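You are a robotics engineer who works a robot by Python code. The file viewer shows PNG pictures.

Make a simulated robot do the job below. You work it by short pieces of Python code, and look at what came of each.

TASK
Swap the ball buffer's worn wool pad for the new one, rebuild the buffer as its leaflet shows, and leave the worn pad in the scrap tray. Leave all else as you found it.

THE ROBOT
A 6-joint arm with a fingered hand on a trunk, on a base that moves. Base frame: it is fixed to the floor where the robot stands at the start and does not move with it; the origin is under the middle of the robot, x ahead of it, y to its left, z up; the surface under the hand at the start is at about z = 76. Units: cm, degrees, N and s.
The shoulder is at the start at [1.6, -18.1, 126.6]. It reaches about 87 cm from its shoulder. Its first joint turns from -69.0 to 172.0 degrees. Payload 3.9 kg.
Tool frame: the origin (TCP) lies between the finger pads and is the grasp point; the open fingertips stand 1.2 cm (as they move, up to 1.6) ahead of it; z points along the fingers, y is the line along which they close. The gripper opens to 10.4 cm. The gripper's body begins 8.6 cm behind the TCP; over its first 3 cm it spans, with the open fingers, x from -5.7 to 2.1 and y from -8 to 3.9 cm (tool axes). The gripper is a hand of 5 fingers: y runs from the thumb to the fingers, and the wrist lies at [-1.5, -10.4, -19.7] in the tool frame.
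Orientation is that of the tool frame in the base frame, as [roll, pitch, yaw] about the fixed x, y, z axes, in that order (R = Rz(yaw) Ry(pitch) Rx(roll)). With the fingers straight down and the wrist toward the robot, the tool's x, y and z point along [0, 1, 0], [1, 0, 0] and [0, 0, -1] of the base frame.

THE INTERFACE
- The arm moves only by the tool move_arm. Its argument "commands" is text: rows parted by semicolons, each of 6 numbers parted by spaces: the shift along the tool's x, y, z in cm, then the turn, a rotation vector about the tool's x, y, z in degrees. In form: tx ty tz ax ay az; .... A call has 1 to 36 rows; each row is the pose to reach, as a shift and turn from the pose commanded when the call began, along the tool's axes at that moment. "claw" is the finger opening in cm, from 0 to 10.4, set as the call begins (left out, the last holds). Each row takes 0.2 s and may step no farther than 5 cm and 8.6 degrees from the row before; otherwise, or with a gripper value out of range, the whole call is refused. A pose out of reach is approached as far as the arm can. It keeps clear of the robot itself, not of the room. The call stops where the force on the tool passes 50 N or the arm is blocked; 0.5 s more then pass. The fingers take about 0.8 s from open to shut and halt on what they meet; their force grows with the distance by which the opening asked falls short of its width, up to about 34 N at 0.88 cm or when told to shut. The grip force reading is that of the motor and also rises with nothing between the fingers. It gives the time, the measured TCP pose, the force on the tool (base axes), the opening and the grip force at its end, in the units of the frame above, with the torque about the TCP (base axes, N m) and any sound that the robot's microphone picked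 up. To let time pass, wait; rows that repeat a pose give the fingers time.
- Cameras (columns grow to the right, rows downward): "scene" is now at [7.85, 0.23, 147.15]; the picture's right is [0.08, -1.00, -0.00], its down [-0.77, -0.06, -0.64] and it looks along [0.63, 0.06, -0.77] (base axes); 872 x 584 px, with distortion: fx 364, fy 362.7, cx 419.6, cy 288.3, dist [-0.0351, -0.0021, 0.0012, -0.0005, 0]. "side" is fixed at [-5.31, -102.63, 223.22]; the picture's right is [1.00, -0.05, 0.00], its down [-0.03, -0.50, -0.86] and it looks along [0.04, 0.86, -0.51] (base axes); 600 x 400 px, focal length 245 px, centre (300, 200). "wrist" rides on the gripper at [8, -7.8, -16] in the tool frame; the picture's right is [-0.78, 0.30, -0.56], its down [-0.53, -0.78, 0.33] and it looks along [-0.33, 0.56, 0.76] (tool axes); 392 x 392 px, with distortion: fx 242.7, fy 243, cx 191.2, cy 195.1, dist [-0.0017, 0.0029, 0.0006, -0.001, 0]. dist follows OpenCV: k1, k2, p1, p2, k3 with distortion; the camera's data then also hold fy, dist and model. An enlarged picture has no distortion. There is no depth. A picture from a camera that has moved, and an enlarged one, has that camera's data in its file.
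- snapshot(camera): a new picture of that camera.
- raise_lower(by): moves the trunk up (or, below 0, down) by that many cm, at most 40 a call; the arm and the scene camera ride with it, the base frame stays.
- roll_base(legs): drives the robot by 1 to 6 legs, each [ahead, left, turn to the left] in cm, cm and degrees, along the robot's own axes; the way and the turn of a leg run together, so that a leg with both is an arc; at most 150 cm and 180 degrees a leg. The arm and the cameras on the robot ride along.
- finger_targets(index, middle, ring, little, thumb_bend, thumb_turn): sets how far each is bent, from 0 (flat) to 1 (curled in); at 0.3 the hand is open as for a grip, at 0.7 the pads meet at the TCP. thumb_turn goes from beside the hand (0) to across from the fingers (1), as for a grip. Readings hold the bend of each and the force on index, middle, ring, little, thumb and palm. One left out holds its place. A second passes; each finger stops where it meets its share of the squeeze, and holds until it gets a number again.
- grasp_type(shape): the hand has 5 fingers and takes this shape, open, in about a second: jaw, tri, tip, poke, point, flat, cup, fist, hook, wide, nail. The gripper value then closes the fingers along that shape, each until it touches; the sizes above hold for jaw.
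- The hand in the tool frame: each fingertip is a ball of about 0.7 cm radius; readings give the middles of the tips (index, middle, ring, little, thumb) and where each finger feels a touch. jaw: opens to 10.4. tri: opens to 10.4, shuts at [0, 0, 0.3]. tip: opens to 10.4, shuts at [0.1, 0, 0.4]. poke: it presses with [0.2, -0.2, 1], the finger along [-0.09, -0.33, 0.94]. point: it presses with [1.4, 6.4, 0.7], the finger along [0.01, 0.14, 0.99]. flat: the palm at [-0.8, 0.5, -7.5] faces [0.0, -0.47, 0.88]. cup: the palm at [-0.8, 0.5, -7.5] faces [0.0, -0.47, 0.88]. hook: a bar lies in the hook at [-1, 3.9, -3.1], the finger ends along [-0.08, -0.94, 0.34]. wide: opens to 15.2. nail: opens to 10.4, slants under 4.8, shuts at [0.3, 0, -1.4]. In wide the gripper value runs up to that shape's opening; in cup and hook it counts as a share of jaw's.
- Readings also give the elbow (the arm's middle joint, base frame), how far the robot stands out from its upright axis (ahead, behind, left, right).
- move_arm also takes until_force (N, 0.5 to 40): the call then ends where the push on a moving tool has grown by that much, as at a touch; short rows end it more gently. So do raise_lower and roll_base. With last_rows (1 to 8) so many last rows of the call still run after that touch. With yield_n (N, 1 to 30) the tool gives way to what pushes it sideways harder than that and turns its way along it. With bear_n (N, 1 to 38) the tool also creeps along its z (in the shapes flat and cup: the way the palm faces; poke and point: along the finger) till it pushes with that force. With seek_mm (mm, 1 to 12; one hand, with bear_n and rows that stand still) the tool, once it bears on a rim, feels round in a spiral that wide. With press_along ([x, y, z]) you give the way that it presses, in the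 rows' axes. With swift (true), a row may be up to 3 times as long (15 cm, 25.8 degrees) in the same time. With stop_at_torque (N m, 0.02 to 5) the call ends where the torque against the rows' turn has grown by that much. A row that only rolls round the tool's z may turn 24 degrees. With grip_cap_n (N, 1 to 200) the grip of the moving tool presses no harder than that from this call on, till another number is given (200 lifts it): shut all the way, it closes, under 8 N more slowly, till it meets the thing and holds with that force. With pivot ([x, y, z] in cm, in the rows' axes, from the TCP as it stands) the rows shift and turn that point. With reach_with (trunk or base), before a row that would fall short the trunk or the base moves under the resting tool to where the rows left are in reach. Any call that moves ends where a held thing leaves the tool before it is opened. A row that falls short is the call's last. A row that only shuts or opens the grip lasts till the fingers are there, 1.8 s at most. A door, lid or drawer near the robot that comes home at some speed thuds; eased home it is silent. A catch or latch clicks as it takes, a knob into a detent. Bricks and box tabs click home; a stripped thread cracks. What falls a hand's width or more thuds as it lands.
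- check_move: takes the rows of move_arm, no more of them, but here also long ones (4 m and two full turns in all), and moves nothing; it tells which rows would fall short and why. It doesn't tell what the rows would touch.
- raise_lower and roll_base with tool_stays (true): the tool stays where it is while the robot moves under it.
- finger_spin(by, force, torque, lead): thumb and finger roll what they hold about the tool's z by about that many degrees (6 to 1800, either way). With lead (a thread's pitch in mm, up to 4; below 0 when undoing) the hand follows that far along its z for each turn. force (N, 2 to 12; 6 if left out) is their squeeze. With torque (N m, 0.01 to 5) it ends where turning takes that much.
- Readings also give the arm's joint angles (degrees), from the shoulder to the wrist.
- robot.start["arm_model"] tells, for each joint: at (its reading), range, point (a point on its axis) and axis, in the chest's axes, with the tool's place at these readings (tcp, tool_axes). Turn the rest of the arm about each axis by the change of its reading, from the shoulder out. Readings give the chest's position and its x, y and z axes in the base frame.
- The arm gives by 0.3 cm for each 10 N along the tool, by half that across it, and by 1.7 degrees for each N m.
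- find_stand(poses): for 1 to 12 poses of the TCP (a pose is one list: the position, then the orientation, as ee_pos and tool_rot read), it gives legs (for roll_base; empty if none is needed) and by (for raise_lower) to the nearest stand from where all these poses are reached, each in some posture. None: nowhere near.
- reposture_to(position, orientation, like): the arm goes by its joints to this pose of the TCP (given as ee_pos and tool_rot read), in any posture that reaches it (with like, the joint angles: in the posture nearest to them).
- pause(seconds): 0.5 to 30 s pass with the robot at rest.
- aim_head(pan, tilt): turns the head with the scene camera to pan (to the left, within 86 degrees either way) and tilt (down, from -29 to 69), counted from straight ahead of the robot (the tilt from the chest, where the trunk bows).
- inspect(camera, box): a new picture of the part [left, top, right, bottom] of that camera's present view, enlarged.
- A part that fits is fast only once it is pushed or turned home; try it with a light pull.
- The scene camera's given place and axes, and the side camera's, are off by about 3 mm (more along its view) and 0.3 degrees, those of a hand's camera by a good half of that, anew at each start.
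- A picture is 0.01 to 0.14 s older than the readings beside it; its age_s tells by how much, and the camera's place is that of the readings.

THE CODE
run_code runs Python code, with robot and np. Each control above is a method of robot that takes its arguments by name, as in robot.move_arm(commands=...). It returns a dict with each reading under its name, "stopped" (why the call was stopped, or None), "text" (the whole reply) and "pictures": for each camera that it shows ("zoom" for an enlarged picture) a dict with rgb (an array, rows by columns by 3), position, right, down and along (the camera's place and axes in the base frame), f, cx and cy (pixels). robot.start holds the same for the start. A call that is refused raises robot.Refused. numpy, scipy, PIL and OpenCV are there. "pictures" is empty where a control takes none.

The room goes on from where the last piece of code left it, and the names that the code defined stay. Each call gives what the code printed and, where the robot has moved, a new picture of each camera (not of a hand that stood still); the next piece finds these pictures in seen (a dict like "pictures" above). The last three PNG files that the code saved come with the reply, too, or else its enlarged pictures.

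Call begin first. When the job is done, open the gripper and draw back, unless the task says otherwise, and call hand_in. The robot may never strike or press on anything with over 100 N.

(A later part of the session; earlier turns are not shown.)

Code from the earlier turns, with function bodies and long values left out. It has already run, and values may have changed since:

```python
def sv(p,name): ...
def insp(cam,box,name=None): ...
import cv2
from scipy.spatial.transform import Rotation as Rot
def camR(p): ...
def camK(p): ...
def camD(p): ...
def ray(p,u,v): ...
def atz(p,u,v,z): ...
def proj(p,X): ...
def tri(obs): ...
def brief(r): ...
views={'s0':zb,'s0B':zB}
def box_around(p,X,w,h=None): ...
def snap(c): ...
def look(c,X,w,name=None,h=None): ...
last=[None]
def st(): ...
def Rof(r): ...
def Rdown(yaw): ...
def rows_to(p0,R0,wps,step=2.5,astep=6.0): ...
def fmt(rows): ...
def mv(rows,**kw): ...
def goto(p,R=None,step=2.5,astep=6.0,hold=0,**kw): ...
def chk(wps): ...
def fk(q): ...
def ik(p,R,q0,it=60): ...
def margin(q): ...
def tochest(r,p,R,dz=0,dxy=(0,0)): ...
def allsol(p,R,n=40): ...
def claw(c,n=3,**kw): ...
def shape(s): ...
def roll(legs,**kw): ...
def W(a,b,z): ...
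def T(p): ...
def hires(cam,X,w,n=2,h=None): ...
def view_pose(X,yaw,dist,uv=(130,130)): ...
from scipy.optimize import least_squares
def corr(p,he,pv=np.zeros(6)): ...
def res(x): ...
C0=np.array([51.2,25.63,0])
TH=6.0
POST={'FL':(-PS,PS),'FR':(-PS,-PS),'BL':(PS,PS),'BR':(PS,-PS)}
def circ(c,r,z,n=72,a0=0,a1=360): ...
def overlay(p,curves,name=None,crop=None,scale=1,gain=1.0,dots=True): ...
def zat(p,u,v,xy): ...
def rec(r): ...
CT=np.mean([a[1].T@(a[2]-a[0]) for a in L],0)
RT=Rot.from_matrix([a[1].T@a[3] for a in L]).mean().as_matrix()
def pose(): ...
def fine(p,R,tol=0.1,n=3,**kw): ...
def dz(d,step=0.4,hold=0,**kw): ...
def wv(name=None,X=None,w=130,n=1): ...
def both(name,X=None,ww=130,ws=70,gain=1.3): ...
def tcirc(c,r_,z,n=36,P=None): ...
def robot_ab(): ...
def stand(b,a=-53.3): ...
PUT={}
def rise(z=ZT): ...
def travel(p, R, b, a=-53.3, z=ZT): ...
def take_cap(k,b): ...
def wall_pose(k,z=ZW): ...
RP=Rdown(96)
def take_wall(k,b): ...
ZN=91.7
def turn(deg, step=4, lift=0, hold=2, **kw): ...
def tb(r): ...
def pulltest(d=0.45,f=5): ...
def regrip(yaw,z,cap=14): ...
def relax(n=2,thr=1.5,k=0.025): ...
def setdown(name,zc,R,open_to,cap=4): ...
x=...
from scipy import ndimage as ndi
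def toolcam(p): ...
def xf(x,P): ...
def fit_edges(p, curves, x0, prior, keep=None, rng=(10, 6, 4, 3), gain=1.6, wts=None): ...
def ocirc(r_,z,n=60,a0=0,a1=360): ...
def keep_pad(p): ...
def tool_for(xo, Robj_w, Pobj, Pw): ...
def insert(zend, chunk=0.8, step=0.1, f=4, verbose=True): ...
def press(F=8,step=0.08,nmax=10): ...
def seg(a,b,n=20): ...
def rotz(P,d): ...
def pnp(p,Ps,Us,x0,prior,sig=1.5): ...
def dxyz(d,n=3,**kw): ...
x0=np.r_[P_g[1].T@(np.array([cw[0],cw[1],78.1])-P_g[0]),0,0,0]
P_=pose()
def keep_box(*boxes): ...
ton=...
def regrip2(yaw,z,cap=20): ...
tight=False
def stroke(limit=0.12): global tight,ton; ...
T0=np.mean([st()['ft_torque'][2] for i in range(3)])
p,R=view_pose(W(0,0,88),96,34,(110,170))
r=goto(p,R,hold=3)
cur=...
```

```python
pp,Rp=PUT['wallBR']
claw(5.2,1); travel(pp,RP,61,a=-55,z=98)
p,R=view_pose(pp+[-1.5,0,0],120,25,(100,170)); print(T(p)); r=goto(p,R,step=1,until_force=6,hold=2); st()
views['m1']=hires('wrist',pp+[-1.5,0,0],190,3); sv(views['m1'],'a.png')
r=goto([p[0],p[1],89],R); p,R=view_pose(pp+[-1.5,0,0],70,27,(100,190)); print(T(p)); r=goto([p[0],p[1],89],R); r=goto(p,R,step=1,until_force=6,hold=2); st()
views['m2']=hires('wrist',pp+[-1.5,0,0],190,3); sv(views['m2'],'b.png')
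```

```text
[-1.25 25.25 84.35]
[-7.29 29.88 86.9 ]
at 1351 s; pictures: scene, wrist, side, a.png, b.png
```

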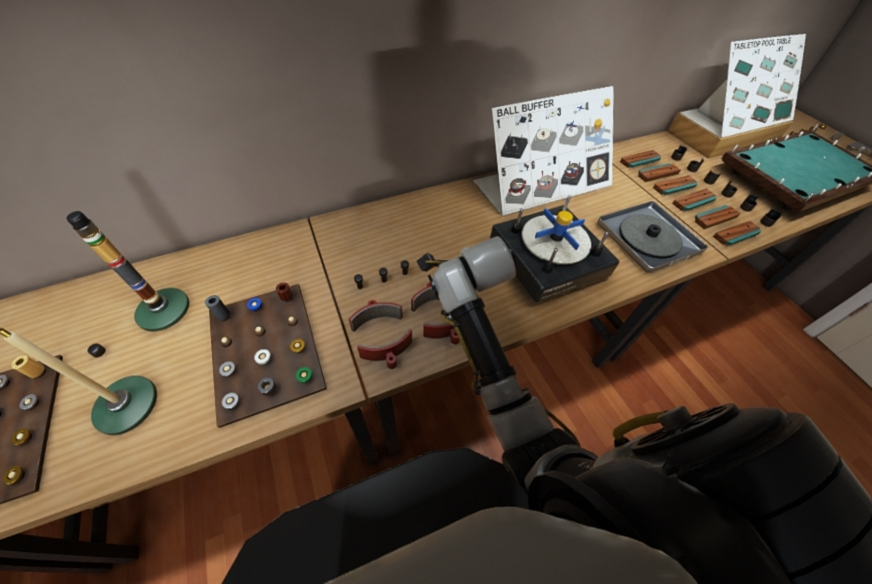

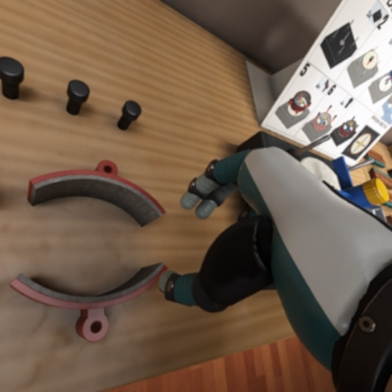

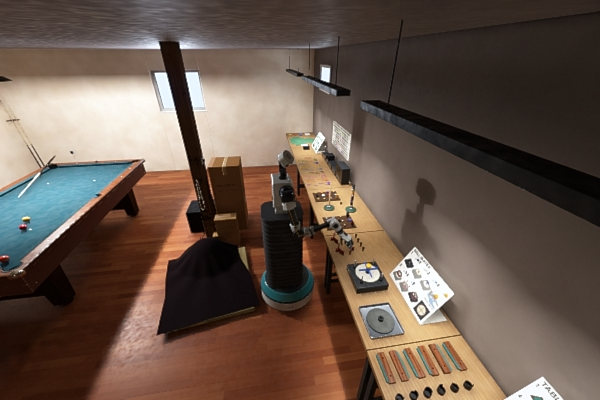

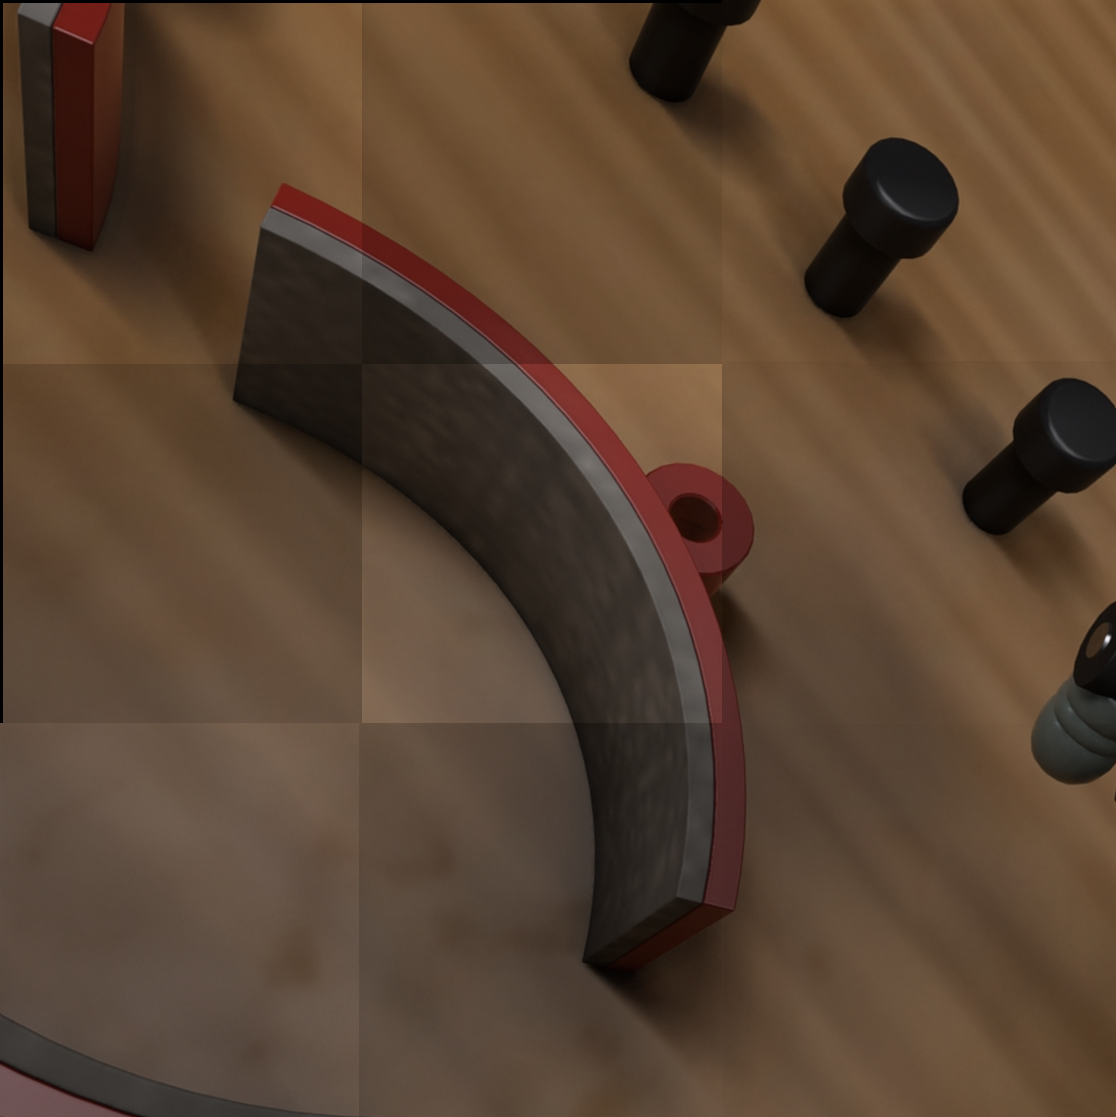

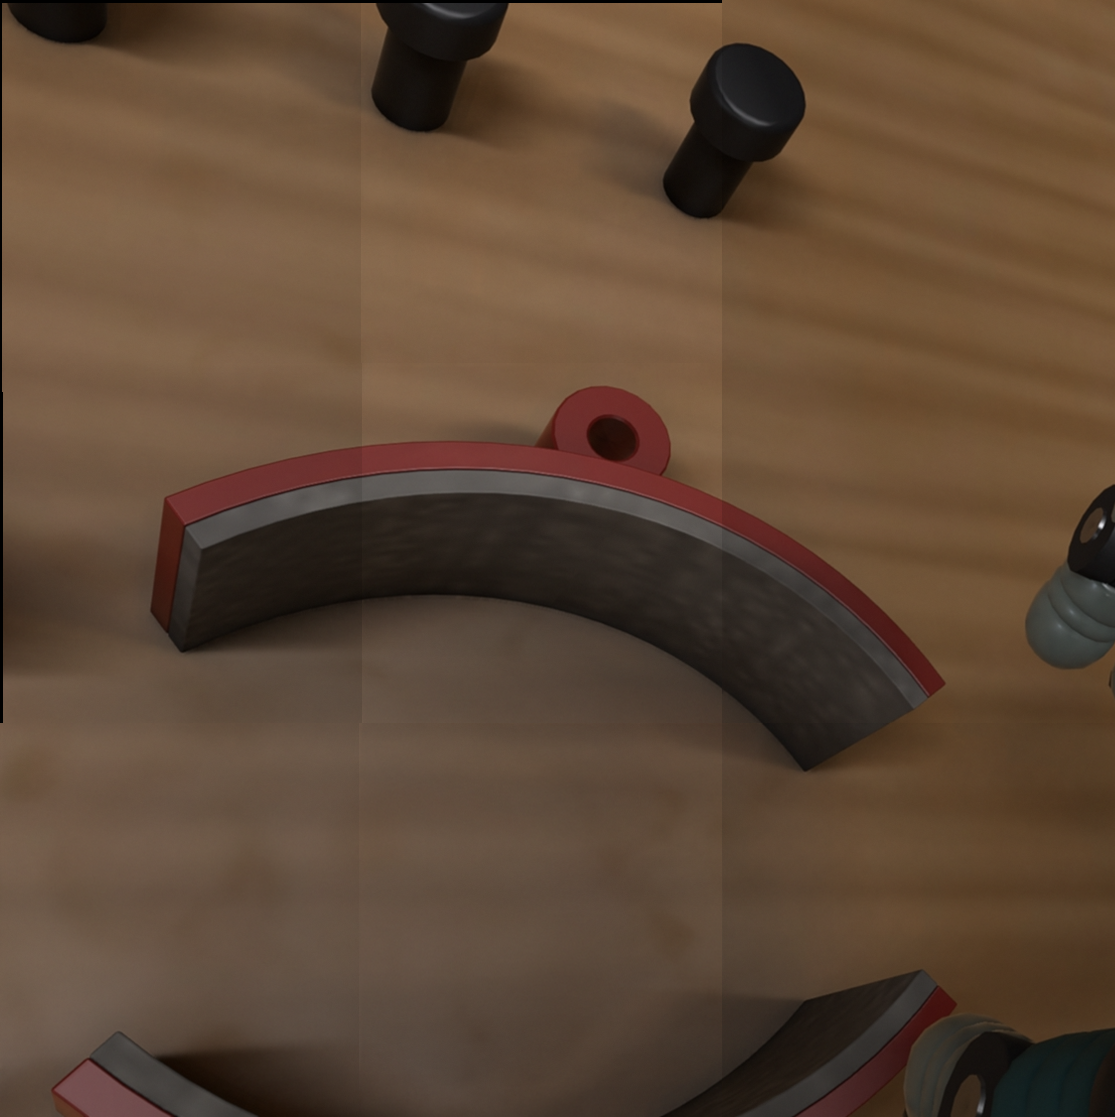

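```python
def wall_pts(m):
    Ro,Ri,zt,zb,at,ab=m;RP_=10.3;d={'h':np.zeros(3)}
    for s,n in ((1,'L'),(-1,'R')):
        for rr,k in ((Ro,'o'),(Ri,'i')):
            for z,a,t in ((zt,at,'t'),(zb,ab,'b')):
                d[n+t+k]=np.array([s*rr*np.sin(np.radians(a)),rr*np.cos(np.radians(a))-RP_,z])
    return d
MO={'m1':dict(Lto=(282,183),Lti=(262,227),Lbi=(233,399),Rto=(735,909),Rti=(678,897),Rbi=(583,961),h=(695,518)),
'm2':dict(Lto=(165,498),Lti=(202,547),Lbi=(182,652),Lbo=(151,611),Rto=(945,684),Rti=(914,708),Rbi=(806,771),h=(613,438))}
m0=np.array([8.72,7.9,-2.08,2.8,44.9,44])
def f(x):
    d=wall_pts(x[:6]);out=[(x[:6]-m0)/[0.03,0.1,0.5,0.5,0.2,2]]
    for i,v in enumerate(MO):
        xo=x[6+6*i:12+6*i];g=toolcam(views[v])
        out+=[(proj(g,xf(xo,d[k]))-uv)/1.2 for k,uv in MO[v].items()]
    return np.concatenate(out)
xi=[]
for v in MO:
    p=views[v];xi+=list(p['R'].T@(np.array([pp[0]+0.8,pp[1],79.2])-p['ee']))+list(Rot.from_matrix(p['R'].T@RP).as_rotvec(degrees=True))
s=least_squares(f,np.r_[m0,xi]);WM=s.x[:6];print(WM,s.cost,np.sqrt(np.diag(np.linalg.inv(s.jac.T@s.jac)))[:6]);WP=wall_pts(WM)
def world_of(p,xo):
    Rt=camR(p)@RT.T;pt=np.array(p['position'])-Rt@CT;pt=0.5*(pt+p['ee'])
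    return pt+Rt@xo[:3],Rot.from_matrix(Rt@Rot.from_rotvec(xo[3:],degrees=True).as_matrix()).as_euler('xyz',degrees=True)
for i,v in enumerate(MO): print(world_of(views[v],s.x[6+6*i:12+6*i]))
print(pp)
```

```text
[ 8.75  7.91 -2.17  2.86 44.86 45.17] 2.8488272875338745 [0.02 0.02 0.18 0.07 0.19 0.53]
(array([49.34, 59.76, 79.18]), array([179.09,  -0.51,  89.75]))
(array([49.44, 59.63, 79.07]), array([179.28,   0.54,  89.21]))
[48.51 60.12 78.58]
at 1351 s; pictures: none, as the robot has not moved
```

```python
WM=np.array([8.75,7.91,-2.15,2.86,44.88,44.6]);WP=wall_pts(WM)
def warc(rr,z,n=60,a=44.0):
    t=np.radians(np.linspace(-a,a,n));return np.c_[rr*np.sin(t),rr*np.cos(t)-10.3,np.full(n,z)]
def wall_curves(inside):
    c=[warc(WM[0],WM[2]),warc(WM[1],WM[2]),ocirc(0.48,0,30)]
    for n in 'LR': c.append(seg(WP[n+'to'],WP[n+'ti'],8)[1:-1])
    if inside:
        c+=[warc(WM[1],WM[3]),seg(WP['Rti'],WP['Rbi'],24)[1:-1],seg(WP['Lti'],WP['Lbi'],14)[1:-1],seg(WP['Lto'],WP['Lbo'],14)[1:-1],seg(WP['Lbo'],WP['Lbi'],8)[1:-1]]
    else:
        c=[rotz(k,180) for k in c+[warc(WM[0],WM[3],40)[:16],seg(WP['Rto'],WP['Rbo'],24)[1:-1],ocirc(1.05,0,40,-30,210)]]
    return c
from matplotlib.path import Path as MPath
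HANDP=[MPath([(170,224),(176,196),(203,165),(250,143),(305,148),(392,205),(392,392),(330,392),(272,298),(215,312),(192,304),(158,298),(156,270),(163,254),(186,252),(199,258),(208,240),(198,228),(186,226)])]
def keep_hand(p):
    def k(u):
        v=((u[0]-p['cx'])/p['f']*242.7+191.2,(u[1]-p['cy'])/p['f']*243+195.1)
        return not any(h.contains_point(v) for h in HANDP)
    return k
def wall_fit(inside,x0,name,prior=(.4,.4,.3,3,3,6),rng=(22,14,8,5,3)):
    p=hires('wrist',np.array(last[0]['ee_pos'])-[0,0,1.5+max(0,x0[2])*0.7],250,3); g=toolcam(p); c=wall_curves(inside)
    x=fit_edges(g,c,x0,np.array(prior),keep_hand(g),rng=rng); overlay(g,[xf(x,k) for k in c],name,gain=1.6); return x,p
hw=np.array([49.39,59.70,79.12]); R=Rdown(89.5); p=hw+R@[0,-0.8,0.45]
goto([last[0]['ee_pos'][0],last[0]['ee_pos'][1],88],None); goto(p+[0,0,9],R); goto(p+[0,0,4.5],R,step=0.8,until_force=5,hold=2); st(); P_=pose()
x0=np.r_[P_[1].T@(hw-P_[0]),Rot.from_matrix(P_[1].T@R).as_rotvec(degrees=True)]
x,pv=wall_fit(True,x0,'a.png',prior=(.4,.4,.15,0.4,0.4,4)); print(x0,P_[0]+P_[1]@x[:3])
```

```text
Traceback (most recent call last):
  File "code83", line 13, in <module>
    from matplotlib.path import Path as MPath
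ModuleNotFoundError: No module named 'matplotlib'
at 1351 s; pictures: none, as the robot has not moved
```

```python
HANDP=np.array([(170,224),(176,196),(203,165),(250,143),(305,148),(392,205),(392,392),(330,392),(272,298),(215,312),(192,304),(158,298),(156,270),(163,254),(186,252),(199,258),(208,240),(198,228),(186,226)],np.float32)
def keep_hand(p):
    def k(u):
        v=(float((u[0]-p['cx'])/p['f']*242.7+191.2),float((u[1]-p['cy'])/p['f']*243+195.1))
        return cv2.pointPolygonTest(HANDP,v,False)<0
    return k
def wall_fit(inside,x0,name,prior=(.4,.4,.3,3,3,6),rng=(22,14,8,5,3)):
    p=hires('wrist',np.array(last[0]['ee_pos'])-[0,0,1.5+max(0,x0[2])*0.7],250,3); g=toolcam(p); c=wall_curves(inside)
    x=fit_edges(g,c,x0,np.array(prior),keep_hand(g),rng=rng); overlay(g,[xf(x,k) for k in c],name,gain=1.6); return x,p
hw=np.array([49.39,59.70,79.12]); R=Rdown(89.5); p=hw+R@[0,-0.8,0.45]
goto([last[0]['ee_pos'][0],last[0]['ee_pos'][1],88],None); goto(p+[0,0,9],R); goto(p+[0,0,4.5],R,step=0.8,until_force=5,hold=2); st(); P_=pose()
x0=np.r_[P_[1].T@(hw-P_[0]),Rot.from_matrix(P_[1].T@R).as_rotvec(degrees=True)]
x,pv=wall_fit(True,x0,'a.png',prior=(.4,.4,.15,0.4,0.4,4)); print(x0,P_[0]+P_[1]@x[:3])
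```

```text
fit [ 0.22  0.81  4.12 -0.16  0.18 -0.1 ] sd [0.01 0.01 0.04 0.11 0.16 0.07] n 202 med|e| 0.92
[ 0.16  1.02  4.12 -0.1   0.27 -0.17] [49.18 59.76 79.12]
at 1356 s; pictures: scene, wrist, side, a.png
```

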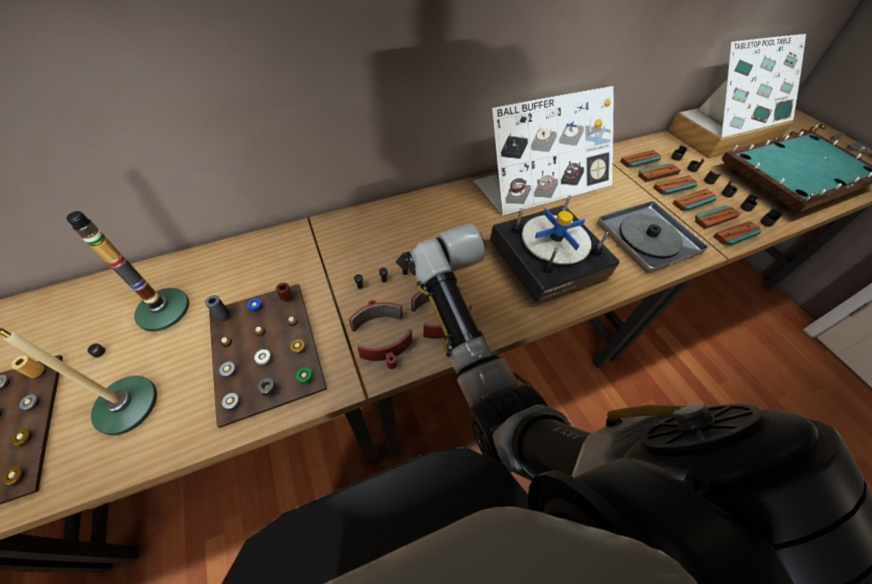

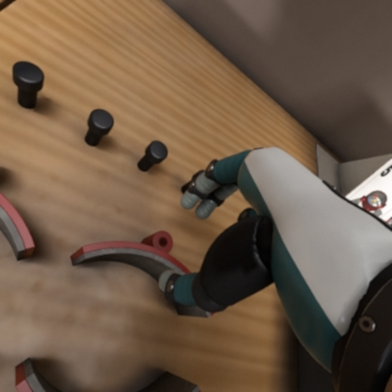

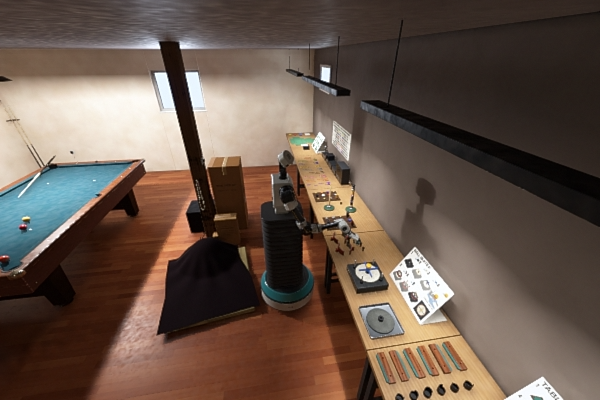

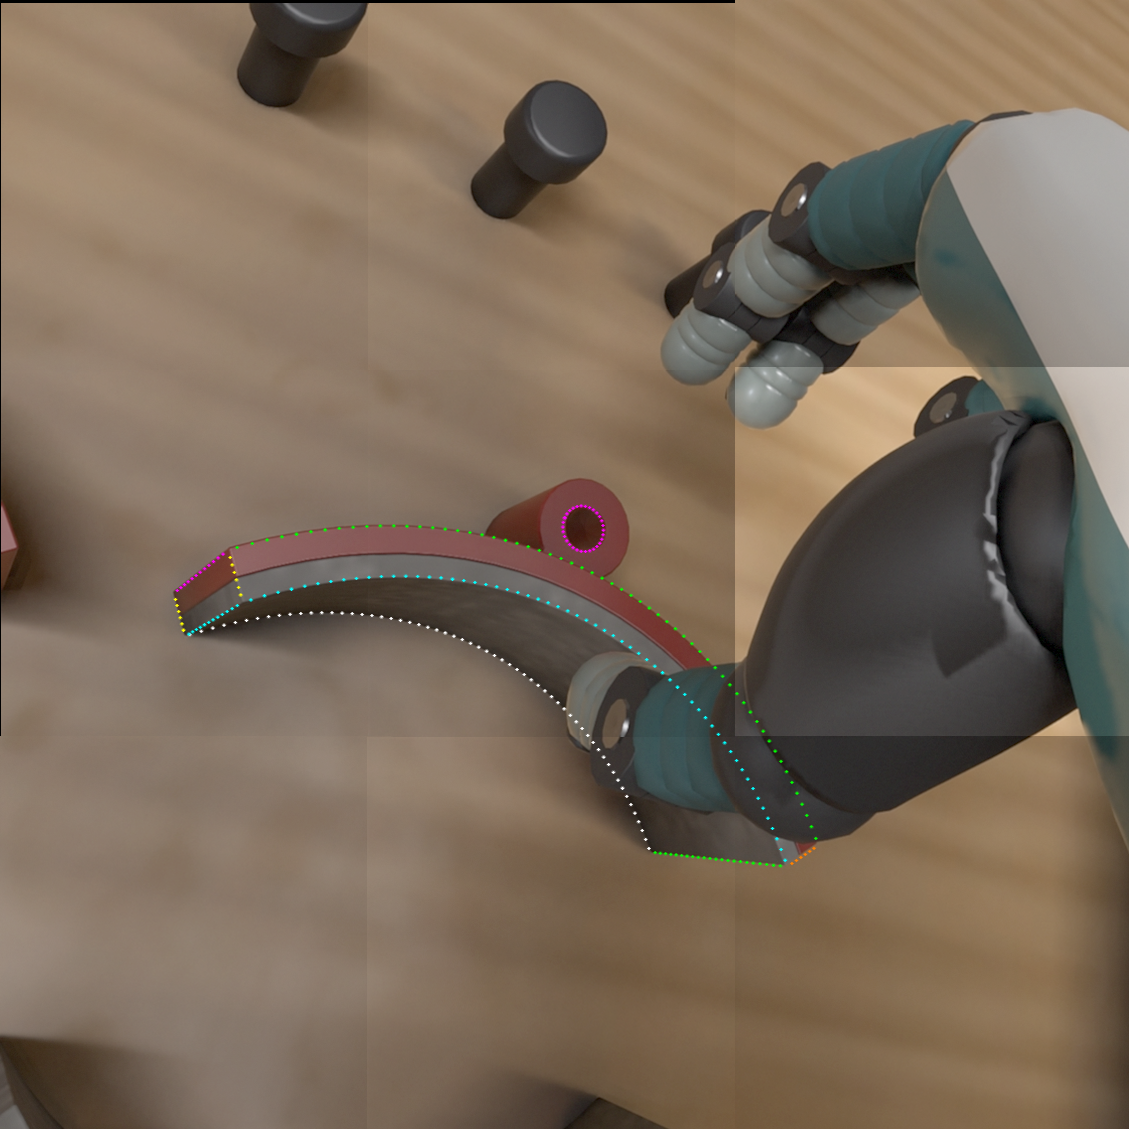

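```python
def grip_wall(x,P_,inside):
    Ro=P_[1]@Rot.from_rotvec(x[3:],degrees=True).as_matrix(); yaw=Rot.from_matrix(Ro).as_euler('xyz',degrees=True)[2]
    R=Rdown(yaw); hw=P_[0]+P_[1]@x[:3]; p=hw+R@[0,-0.8 if inside else 0.72,0.5]
    fine(p+[0,0,4.2],R,n=2); r=dz(-4.2,0.25,until_force=3); assert not r['stopped']; fine(p,R,n=2,until_force=4)
    r=claw(0,6,grip_cap_n=18); print('grip',r['finger_gap'],r['finger forces'],r['mean force'],r['fingertips'])
    r=dz(4,0.3,hold=2,until_force=6); tb(r); assert not r['stopped']
grip_wall(x,P_,True)
# buffer model in table coordinates (origin on the axis, z = 88)
def tc(a,b,r_,z,n=36,a0=0,a1=360): return circ((a,b),r_,z-88,n,a0,a1)
def bpose(): return np.r_[C0[:2],88,0,0,TH]
bc_posts=[tc(*POST[k],0.27,90.65,16) for k in POST]+[tc(*POST[k],1.15,85.3,48) for k in POST]
xb=fit_edges(views['w9'],bc_posts,bpose(),np.array([.3,.3,.15,.1,.1,.3]),rng=(10,6,4,3)); print(xb-bpose())
for rr,z in ((8.6,85.0),(8.65,84.8)):
    xp=fit_edges(views['w9'],[tc(0,0,rr,z,200)],xb,np.array([.3,.3,.3,.01,.01,.01]),rng=(10,6,4,3)); print(rr,z,xp-xb)
overlay(views['w9'],[xf(xb,c) for c in bc_posts]+[xf(xp,tc(0,0,rr,z,200))],'a.png',gain=1.6);
```

```text
grip 2.71 [5.3, 6.5, 0.0, 0.0, 11.0, 0.0] [0.01, -0.06, 0.05] [[0.87, 1.93, 0.43], [-0.98, 1.93, 0.38], [-2.41, -0.55, -6.39], [-3.73, -0.49, -6.87], [0.03, -2.18, 0.34]]
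[48.31, 59.79, 82.63] [-179.8, 0.0, 89.3] F [0.19, 0.32, -0.42] T [-0.02, 0.01, 0.01] gap 2.56 [8.3, 9.8, 0.1, 0.0, 16.8, 0.1] []
fit [51.05 25.67 87.9  -0.21  0.14  5.71] sd [0.01 0.01 0.02 0.1  0.08 0.04] n 224 med|e| 0.88
[-0.15  0.04 -0.1  -0.21  0.14 -0.29]
fit [51.07 25.65 87.79 -0.21  0.14  5.71] sd [0.01 0.01 0.02 0.01 0.01 0.01] n 198 med|e| 0.01
8.6 85.0 [ 0.02 -0.02 -0.12  0.   -0.    0.  ]
fit [51.17 25.66 87.8  -0.21  0.14  5.71] sd [0.01 0.01 0.02 0.01 0.01 0.01] n 198 med|e| 0.02
8.65 84.8 [ 0.12 -0.01 -0.1   0.   -0.    0.  ]
at 1368 s; pictures: scene, wrist, side, a.png
```

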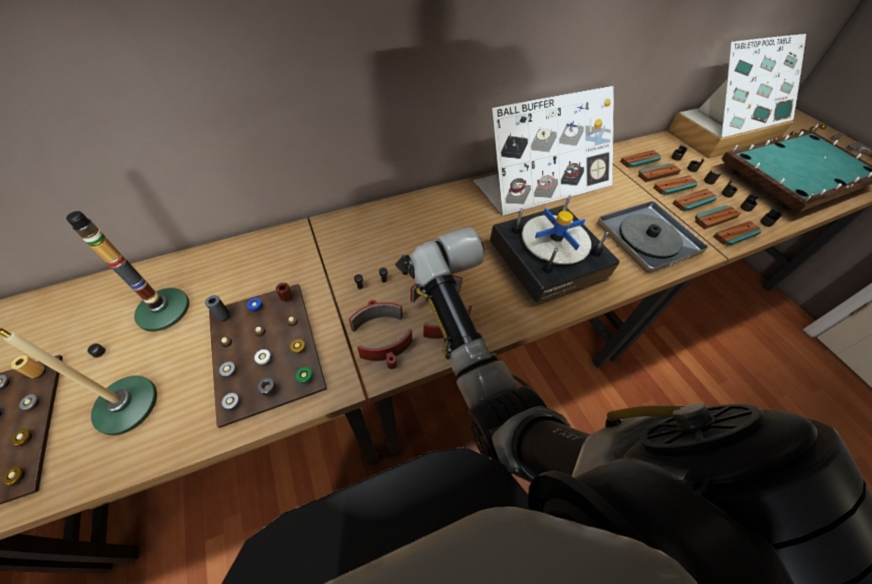

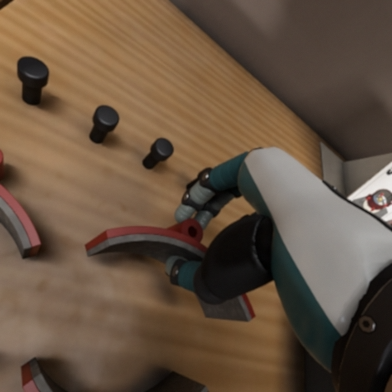

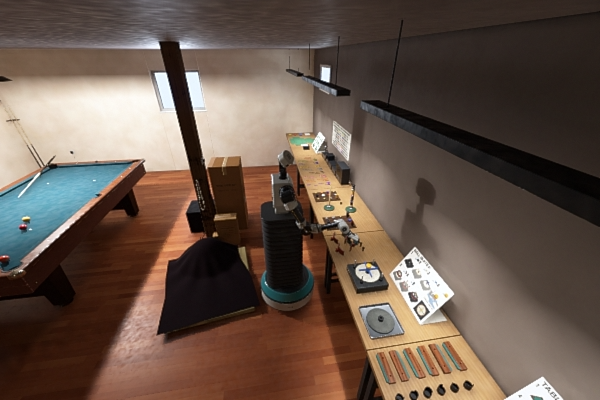

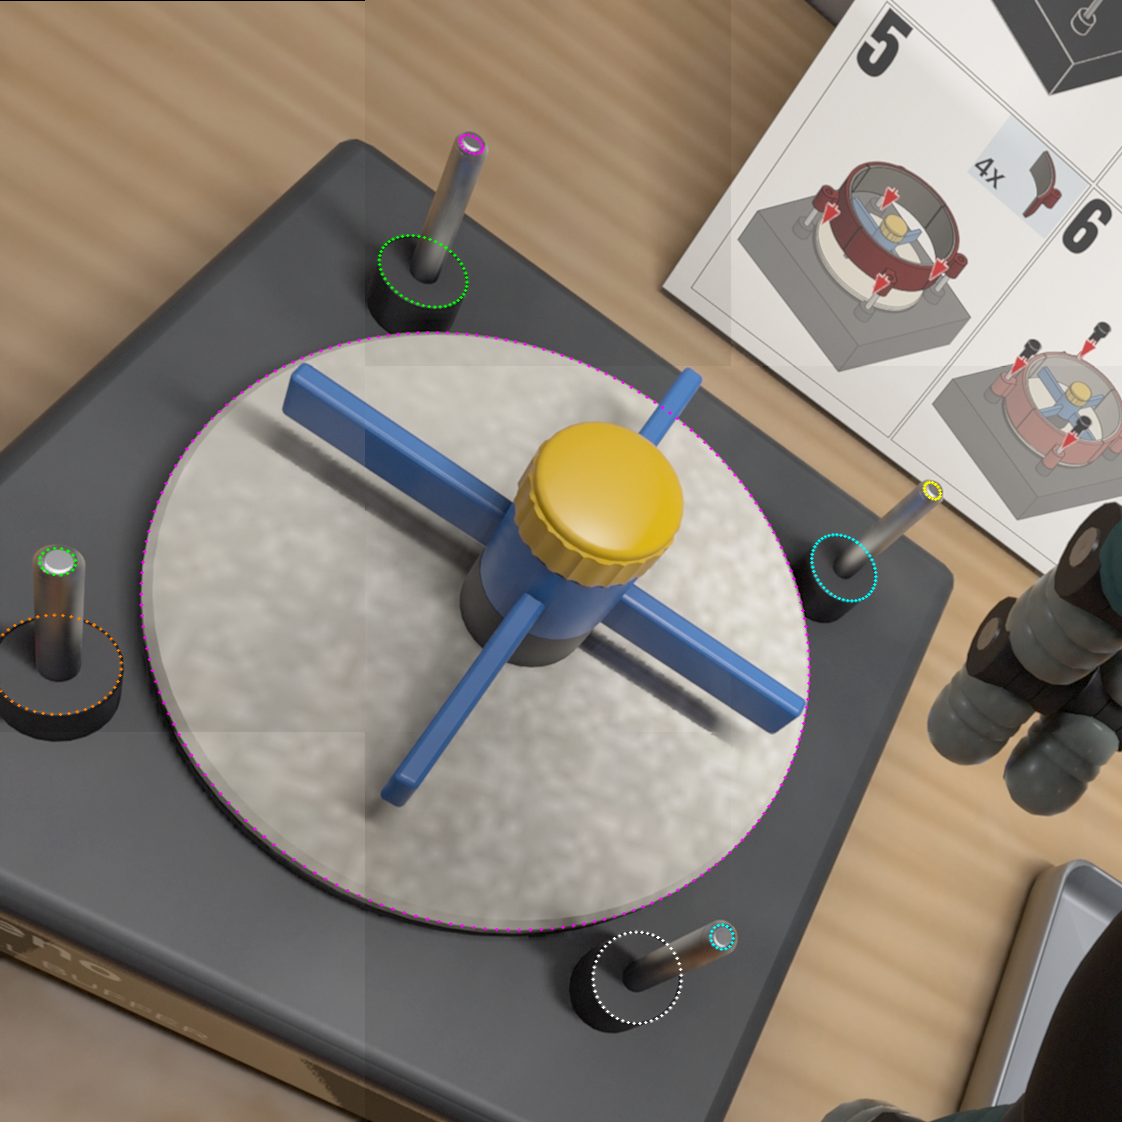

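```python
bc_all=bc_posts+[tc(0,0,8.6,84.88,220)]
def buf_fit(p,xw,inside,name,x0=None,extra=(),curves=None):
    # p: world camera picture; returns the buffer pose in the tool frame
    g=toolcam(p); P_=pose(); kh=keep_hand(g); hulls=[]
    if xw is not None:
        for a0 in np.arange(-45,45,7.5):
            t=np.radians([a0,a0+7.5]);pts=np.array([[rr*np.sin(q),rr*np.cos(q)-10.3,z] for q in t for rr in WM[:2] for z in WM[2:4]])
            hulls.append(pts)
        hulls.append(np.vstack([ocirc(1.1,0,12),ocirc(1.1,2.86,12)]))
        hulls=[cv2.convexHull(proj(g,xf(xw,h if inside else rotz(h,180))).astype(np.float32)) for h in hulls]
    Rb=Rot.from_euler('z',TH,degrees=True).as_matrix()
    xb0=np.r_[P_[1].T@(np.r_[C0[:2],88]-P_[0]),Rot.from_matrix(P_[1].T@Rb).as_rotvec(degrees=True)]
    occ=[np.vstack([tc(0,0,1.8,85,12),tc(0,0,1.8,92.4,12)])]+[np.array([[s*a+w*b,s*b+w*a,z-88] for s in (1,7.2) for w in(-.3,.3) for z in (87.3,89)]) for a,b in ((1,0),(0,1),(-1,0),(0,-1))]+list(extra)
    hulls+=[cv2.convexHull(proj(g,xf(xb0,h)).astype(np.float32)) for h in occ]
    keep=lambda u: kh(u) and all(cv2.pointPolygonTest(h,(float(u[0]),float(u[1])),True)<-8 for h in hulls)
    # fit a small correction in the world frame, seen through the estimated camera
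    gw=dict(g); Rc_=P_[1]@RT; gw.update(position=P_[0]+P_[1]@CT,right=Rc_[:,0],down=Rc_[:,1],along=Rc_[:,2])
    cv_=curves or bc_all
    xb=fit_edges(gw,cv_,bpose(),np.array([.25,.25,.06,.05,.05,.05]),keep,rng=(14,8,5,3))
    cur=[np.array([q for q in xf(xb,c) if keep(proj(gw,q))]).reshape(-1,3) for c in cv_]; cur=[c for c in cur if len(c)>1]
    if xw is not None: cur+=[(P_[1]@xf(xw,c).T).T+P_[0] for c in wall_curves(inside)]
    overlay(gw,cur,name,gain=1.6); print('buffer corr',xb-bpose()); return xb,P_
def wall_over(k,b,zs=94.9):
    p,R,_=wall_pose(k,zs-0.5); travel(p,R,b,z=98); goto(p,R,step=0.6,hold=2); st()
def wall_align(k,x0=None):
    inside=k[0]=='B'
    if x0 is None: x0=np.array([0,0.8 if inside else -0.72,-0.5,0,0,0])
    xw,pv=wall_fit(inside,x0,'a.png'); pf=hires('wrist',np.array(last[0]['ee_pos'])-[0,0,3],390,3)
    xb,P_=buf_fit(pf,xw,inside,'b.png')
    post=xf(xb,[POST[k][0],POST[k][1],2.65])[0]; hole=P_[0]+P_[1]@xf(xw,[0,0,2.86])[0]
    print('post',post,'hole bottom',hole,'d',post-hole); return xw,xb,post
wall_over('BR',28); xw,xb,post=wall_align('BR')
```

```text
fit [ 0.06  0.63 -0.8   1.2   5.97 -0.01] sd [0.03 0.02 0.05 0.19 0.27 0.12] n 101 med|e| 0.91
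fit [51.41 25.57 88.04 -0.   -0.01  5.98] sd [0.01 0.02 0.03 0.05 0.05 0.06] n 102 med|e| 0.08
buffer corr [ 0.21 -0.06  0.04 -0.   -0.01 -0.02]
post [59.4  19.09 90.69] hole bottom [59.32 19.74 92.2 ] d [ 0.08 -0.65 -1.51]
at 1379 s; pictures: scene, wrist, side, a.png, b.png
```

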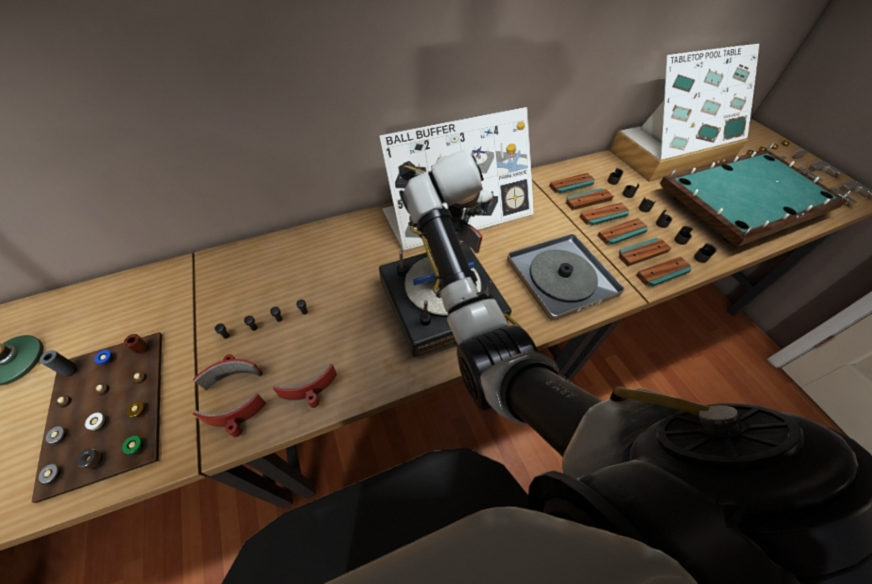

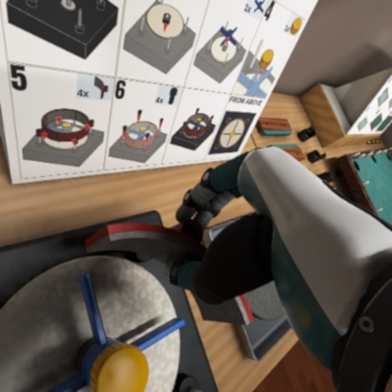

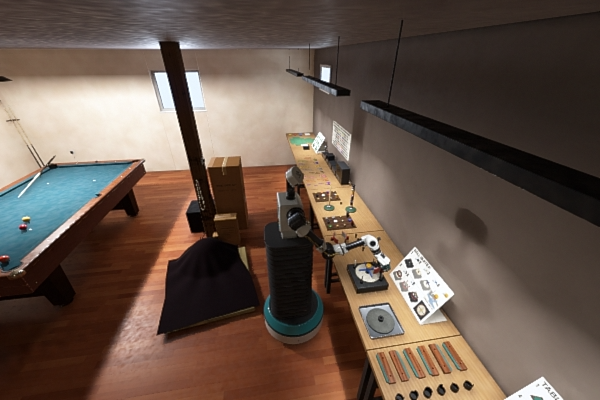

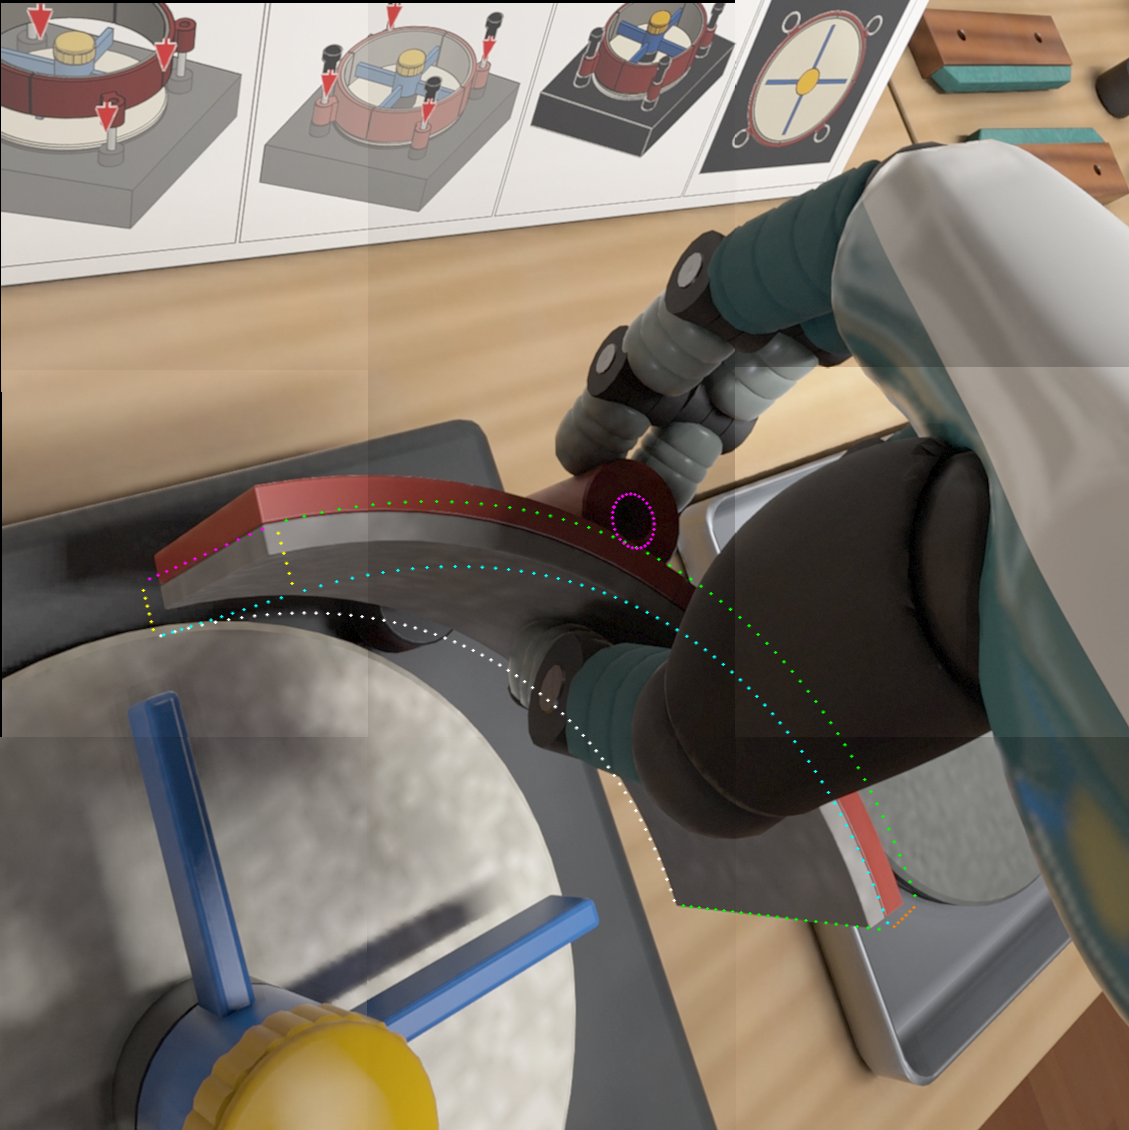

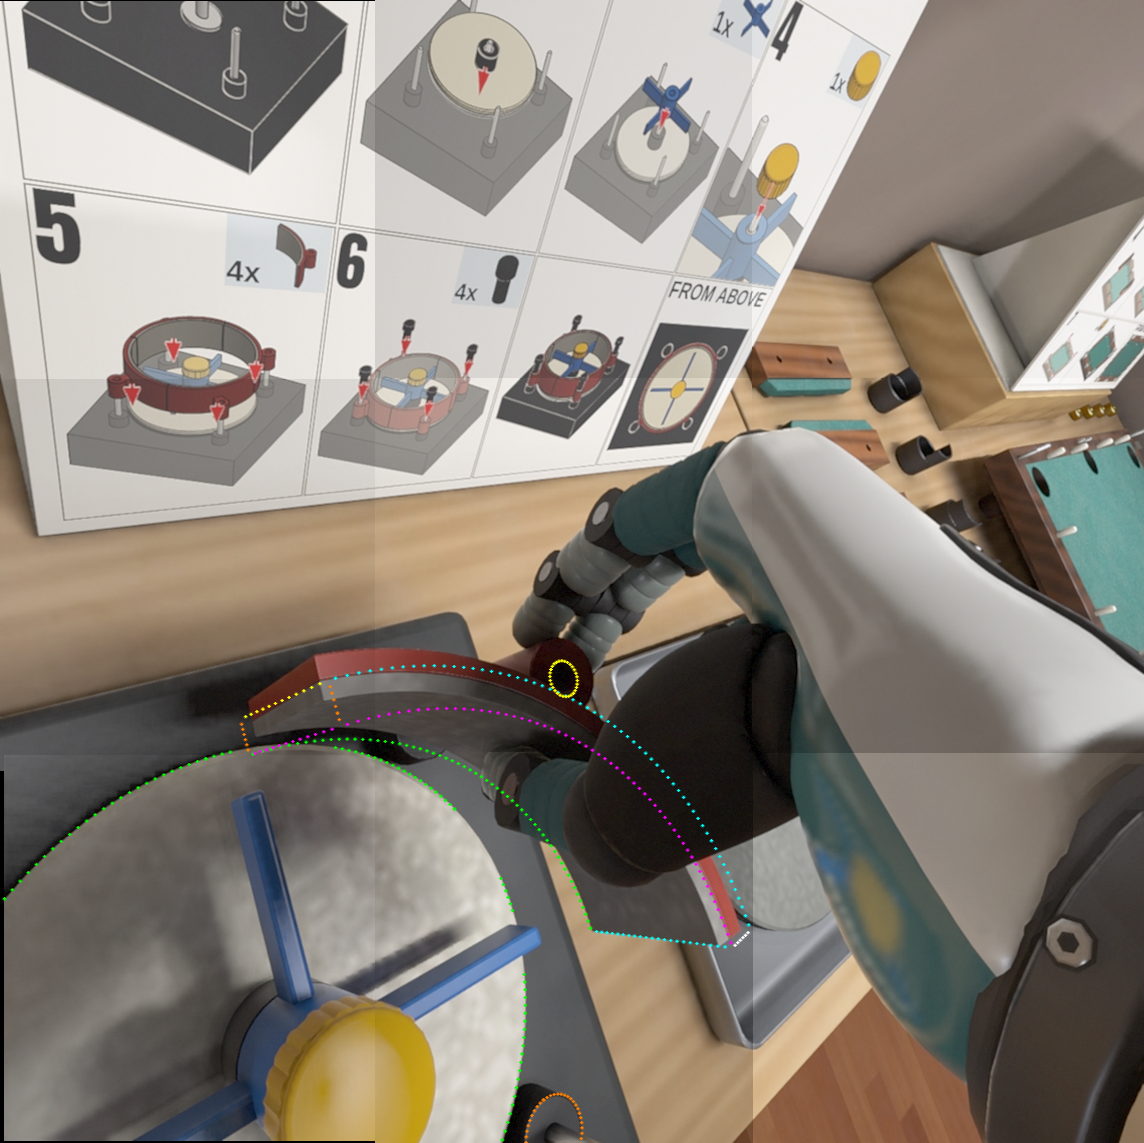

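```python
import io,contextlib
def score(g,c,x,keep,gain=1.6):
    im=255*(g['rgb']/255.)**(1/gain); im=np.dstack([ndi.gaussian_filter(im[...,k],1.0) for k in range(3)]);S=[]
    for k in c:
        uv=proj(g,xf(x,k));t=np.gradient(uv,axis=0);t/=np.linalg.norm(t,axis=1)[:,None];n=np.c_[-t[:,1],t[:,0]];m=np.array([keep(u) for u in uv])
        if not m.any(): continue
        a,b=uv[m]+1.5*n[m],uv[m]-1.5*n[m]
        d=np.stack([ndi.map_coordinates(im[...,j],[a[:,1],a[:,0]],order=1)-ndi.map_coordinates(im[...,j],[b[:,1],b[:,0]],order=1) for j in range(3)],1)
        S+=list(np.minimum(np.linalg.norm(d,axis=1),20))
    return np.mean(S)
def wall_fit(inside,x0,name,prior=(.4,.4,.3,3,3,6),yaws=(-10,-7,-4,-1,2,5)):
    p=hires('wrist',np.array(last[0]['ee_pos'])-[0,0,1.5+max(0,x0[2])*0.7],250,3); g=toolcam(p); c=wall_curves(inside); kh=keep_hand(g); res=[]
    for dy in yaws:
        with contextlib.redirect_stdout(io.StringIO()):
            try:
                x=fit_edges(g,c,np.array(x0)+[0,0,0,0,0,dy],np.array(prior),kh,rng=(12,8,8,5,3)); res.append((score(g,c,x,kh),x))
            except Exception as e: pass
    res.sort(key=lambda t:-t[0]); print('scores',[(round(s,1),round(x[5],1)) for s,x in res])
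    x=fit_edges(g,c,res[0][1],np.array(prior),kh,rng=(4,3)); overlay(g,[xf(x,k) for k in c],name,gain=1.6); return x,p
xw,pv=wall_fit(True,np.array([0,0.8,-0.5,0,0,0]),'a.png')
pk=dict(Lto=(256,486),Lti=(268,554),Lbo=(154,556),Lbi=(166,609),Rto=(902,904),Rti=(870,929),Rbi=(677,905),h=(632,520))
xm=pnp(toolcam(pv),[WP[k] for k in pk],list(pk.values()),[0,0.8,-0.5,0,0,0],np.array([1,1,1,10,10,20]))
```

```text
scores [(np.float64(16.6), np.float64(3.2)), (np.float64(16.5), np.float64(3.2)), (np.float64(8.9), np.float64(-0.4)), (np.float64(6.1), np.float64(-9.1)), (np.float64(6.1), np.float64(-6.5)), (np.float64(5.9), np.float64(-4.2))]
fit [-0.04  0.88 -0.37  0.14  1.93  3.18] sd [0.01 0.01 0.02 0.11 0.18 0.07] n 183 med|e| 0.94
pnp [-0.08  0.89 -0.35  0.23  1.84  3.34] sd [0.02 0.01 0.04 0.19 0.19 0.1 ] res [-1.6  1.3  1.4 -1.   2.   1.   0.5 -0.2  1.1  1.6  1.2  0.  -2.8  0.1 -2.5 -3.2]
at 1379 s; pictures: a.png
```

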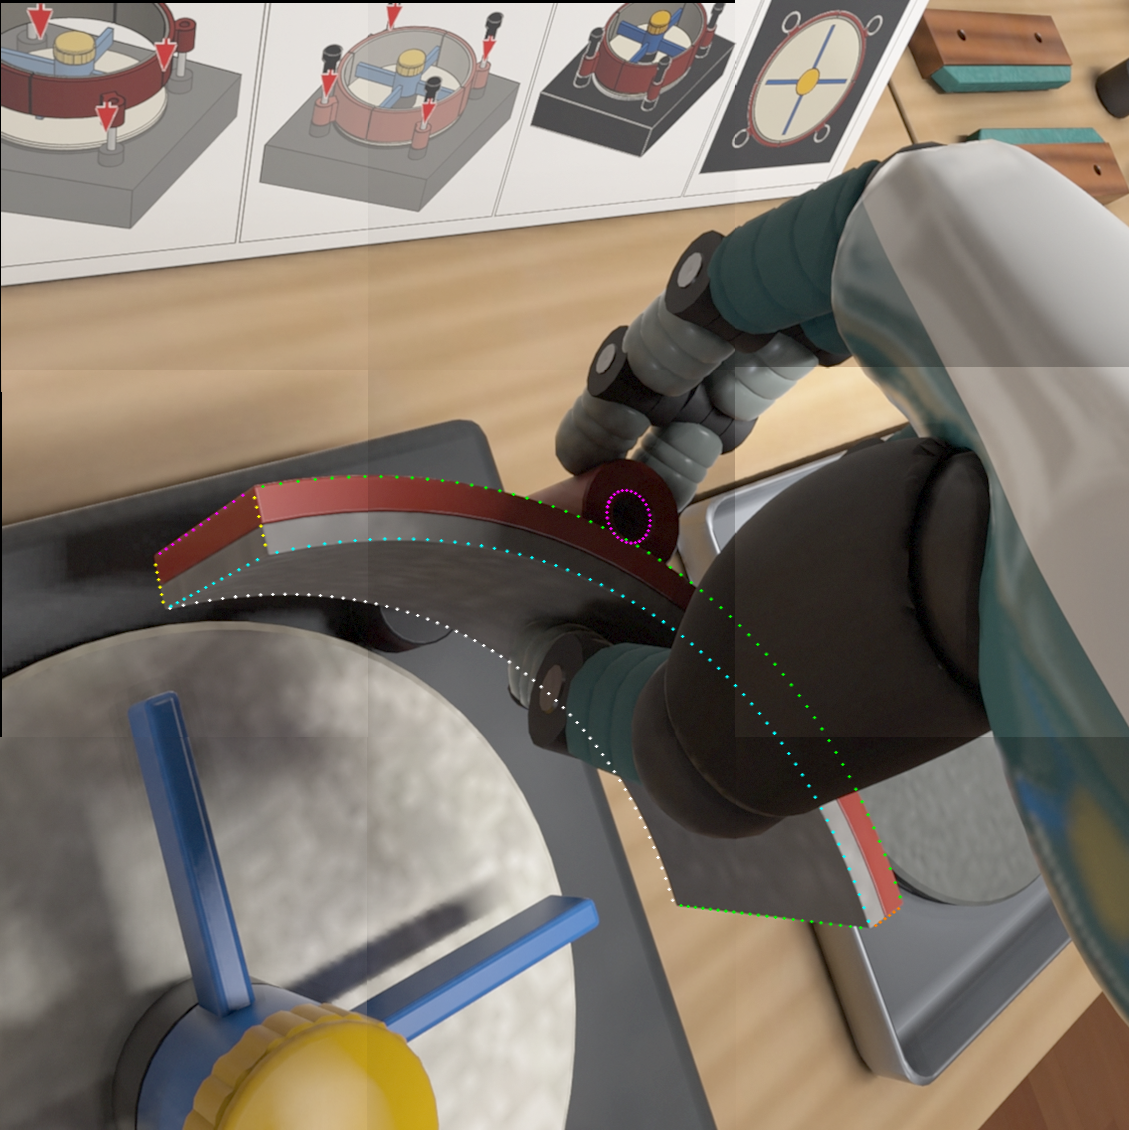

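```python
def wall_goto(k,xw,post,h):
    yaw=wall_pose(k)[2]; p,R=tool_for(xw,Rdown(yaw),[0,0,2.86],post+[0,0,h])
    goto(p+[0,0,0.6],R,step=0.3,astep=1.5,hold=1); dz(-0.6,0.1,hold=2); return p,R
def wall_check(k,xw,extra=()):
    inside=k[0]=='B'
    xw,pv=wall_fit(inside,xw,'a.png',prior=(.3,.3,.2,2,2,3),yaws=(-2,0,2)); pf=hires('wrist',np.array(last[0]['ee_pos'])-[0,0,3],390,3)
    xb,P_=buf_fit(pf,xw,inside,'b.png',extra=extra)
    post=xf(xb,[POST[k][0],POST[k][1],2.65])[0]; hole=P_[0]+P_[1]@xf(xw,[0,0,2.86])[0]
    Rw=P_[1]@Rot.from_rotvec(xw[3:],degrees=True).as_matrix()
    er=Rot.from_matrix(Rdown(wall_pose(k)[2])@Rw.T).as_rotvec(degrees=True)
    print('post',post,'hole bottom',hole,'d',post-hole,'rot err (world)',er); return xw,post,post-hole,er
p,R=wall_goto('BR',xw,post,0.5)
xw,post,d,er=wall_check('BR',xw)
```

```text
scores [(np.float64(16.4), np.float64(3.3)), (np.float64(16.3), np.float64(3.3)), (np.float64(15.9), np.float64(3.3))]
fit [-0.05  0.88 -0.36  0.16  1.87  3.31] sd [0.01 0.01 0.02 0.1  0.17 0.07] n 178 med|e| 0.56
fit [51.34 25.59 87.96  0.   -0.01  5.99] sd [0.01 0.02 0.03 0.05 0.05 0.05] n 106 med|e| 0.42
buffer corr [ 0.14 -0.04 -0.04  0.   -0.01 -0.01]
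post [59.34 19.11 90.61] hole bottom [59.23 19.16 91.22] d [ 0.1  -0.05 -0.61] rot err (world) [0.01 0.1  0.37]
at 1382 s; pictures: scene, wrist, side, a.png, b.png
```

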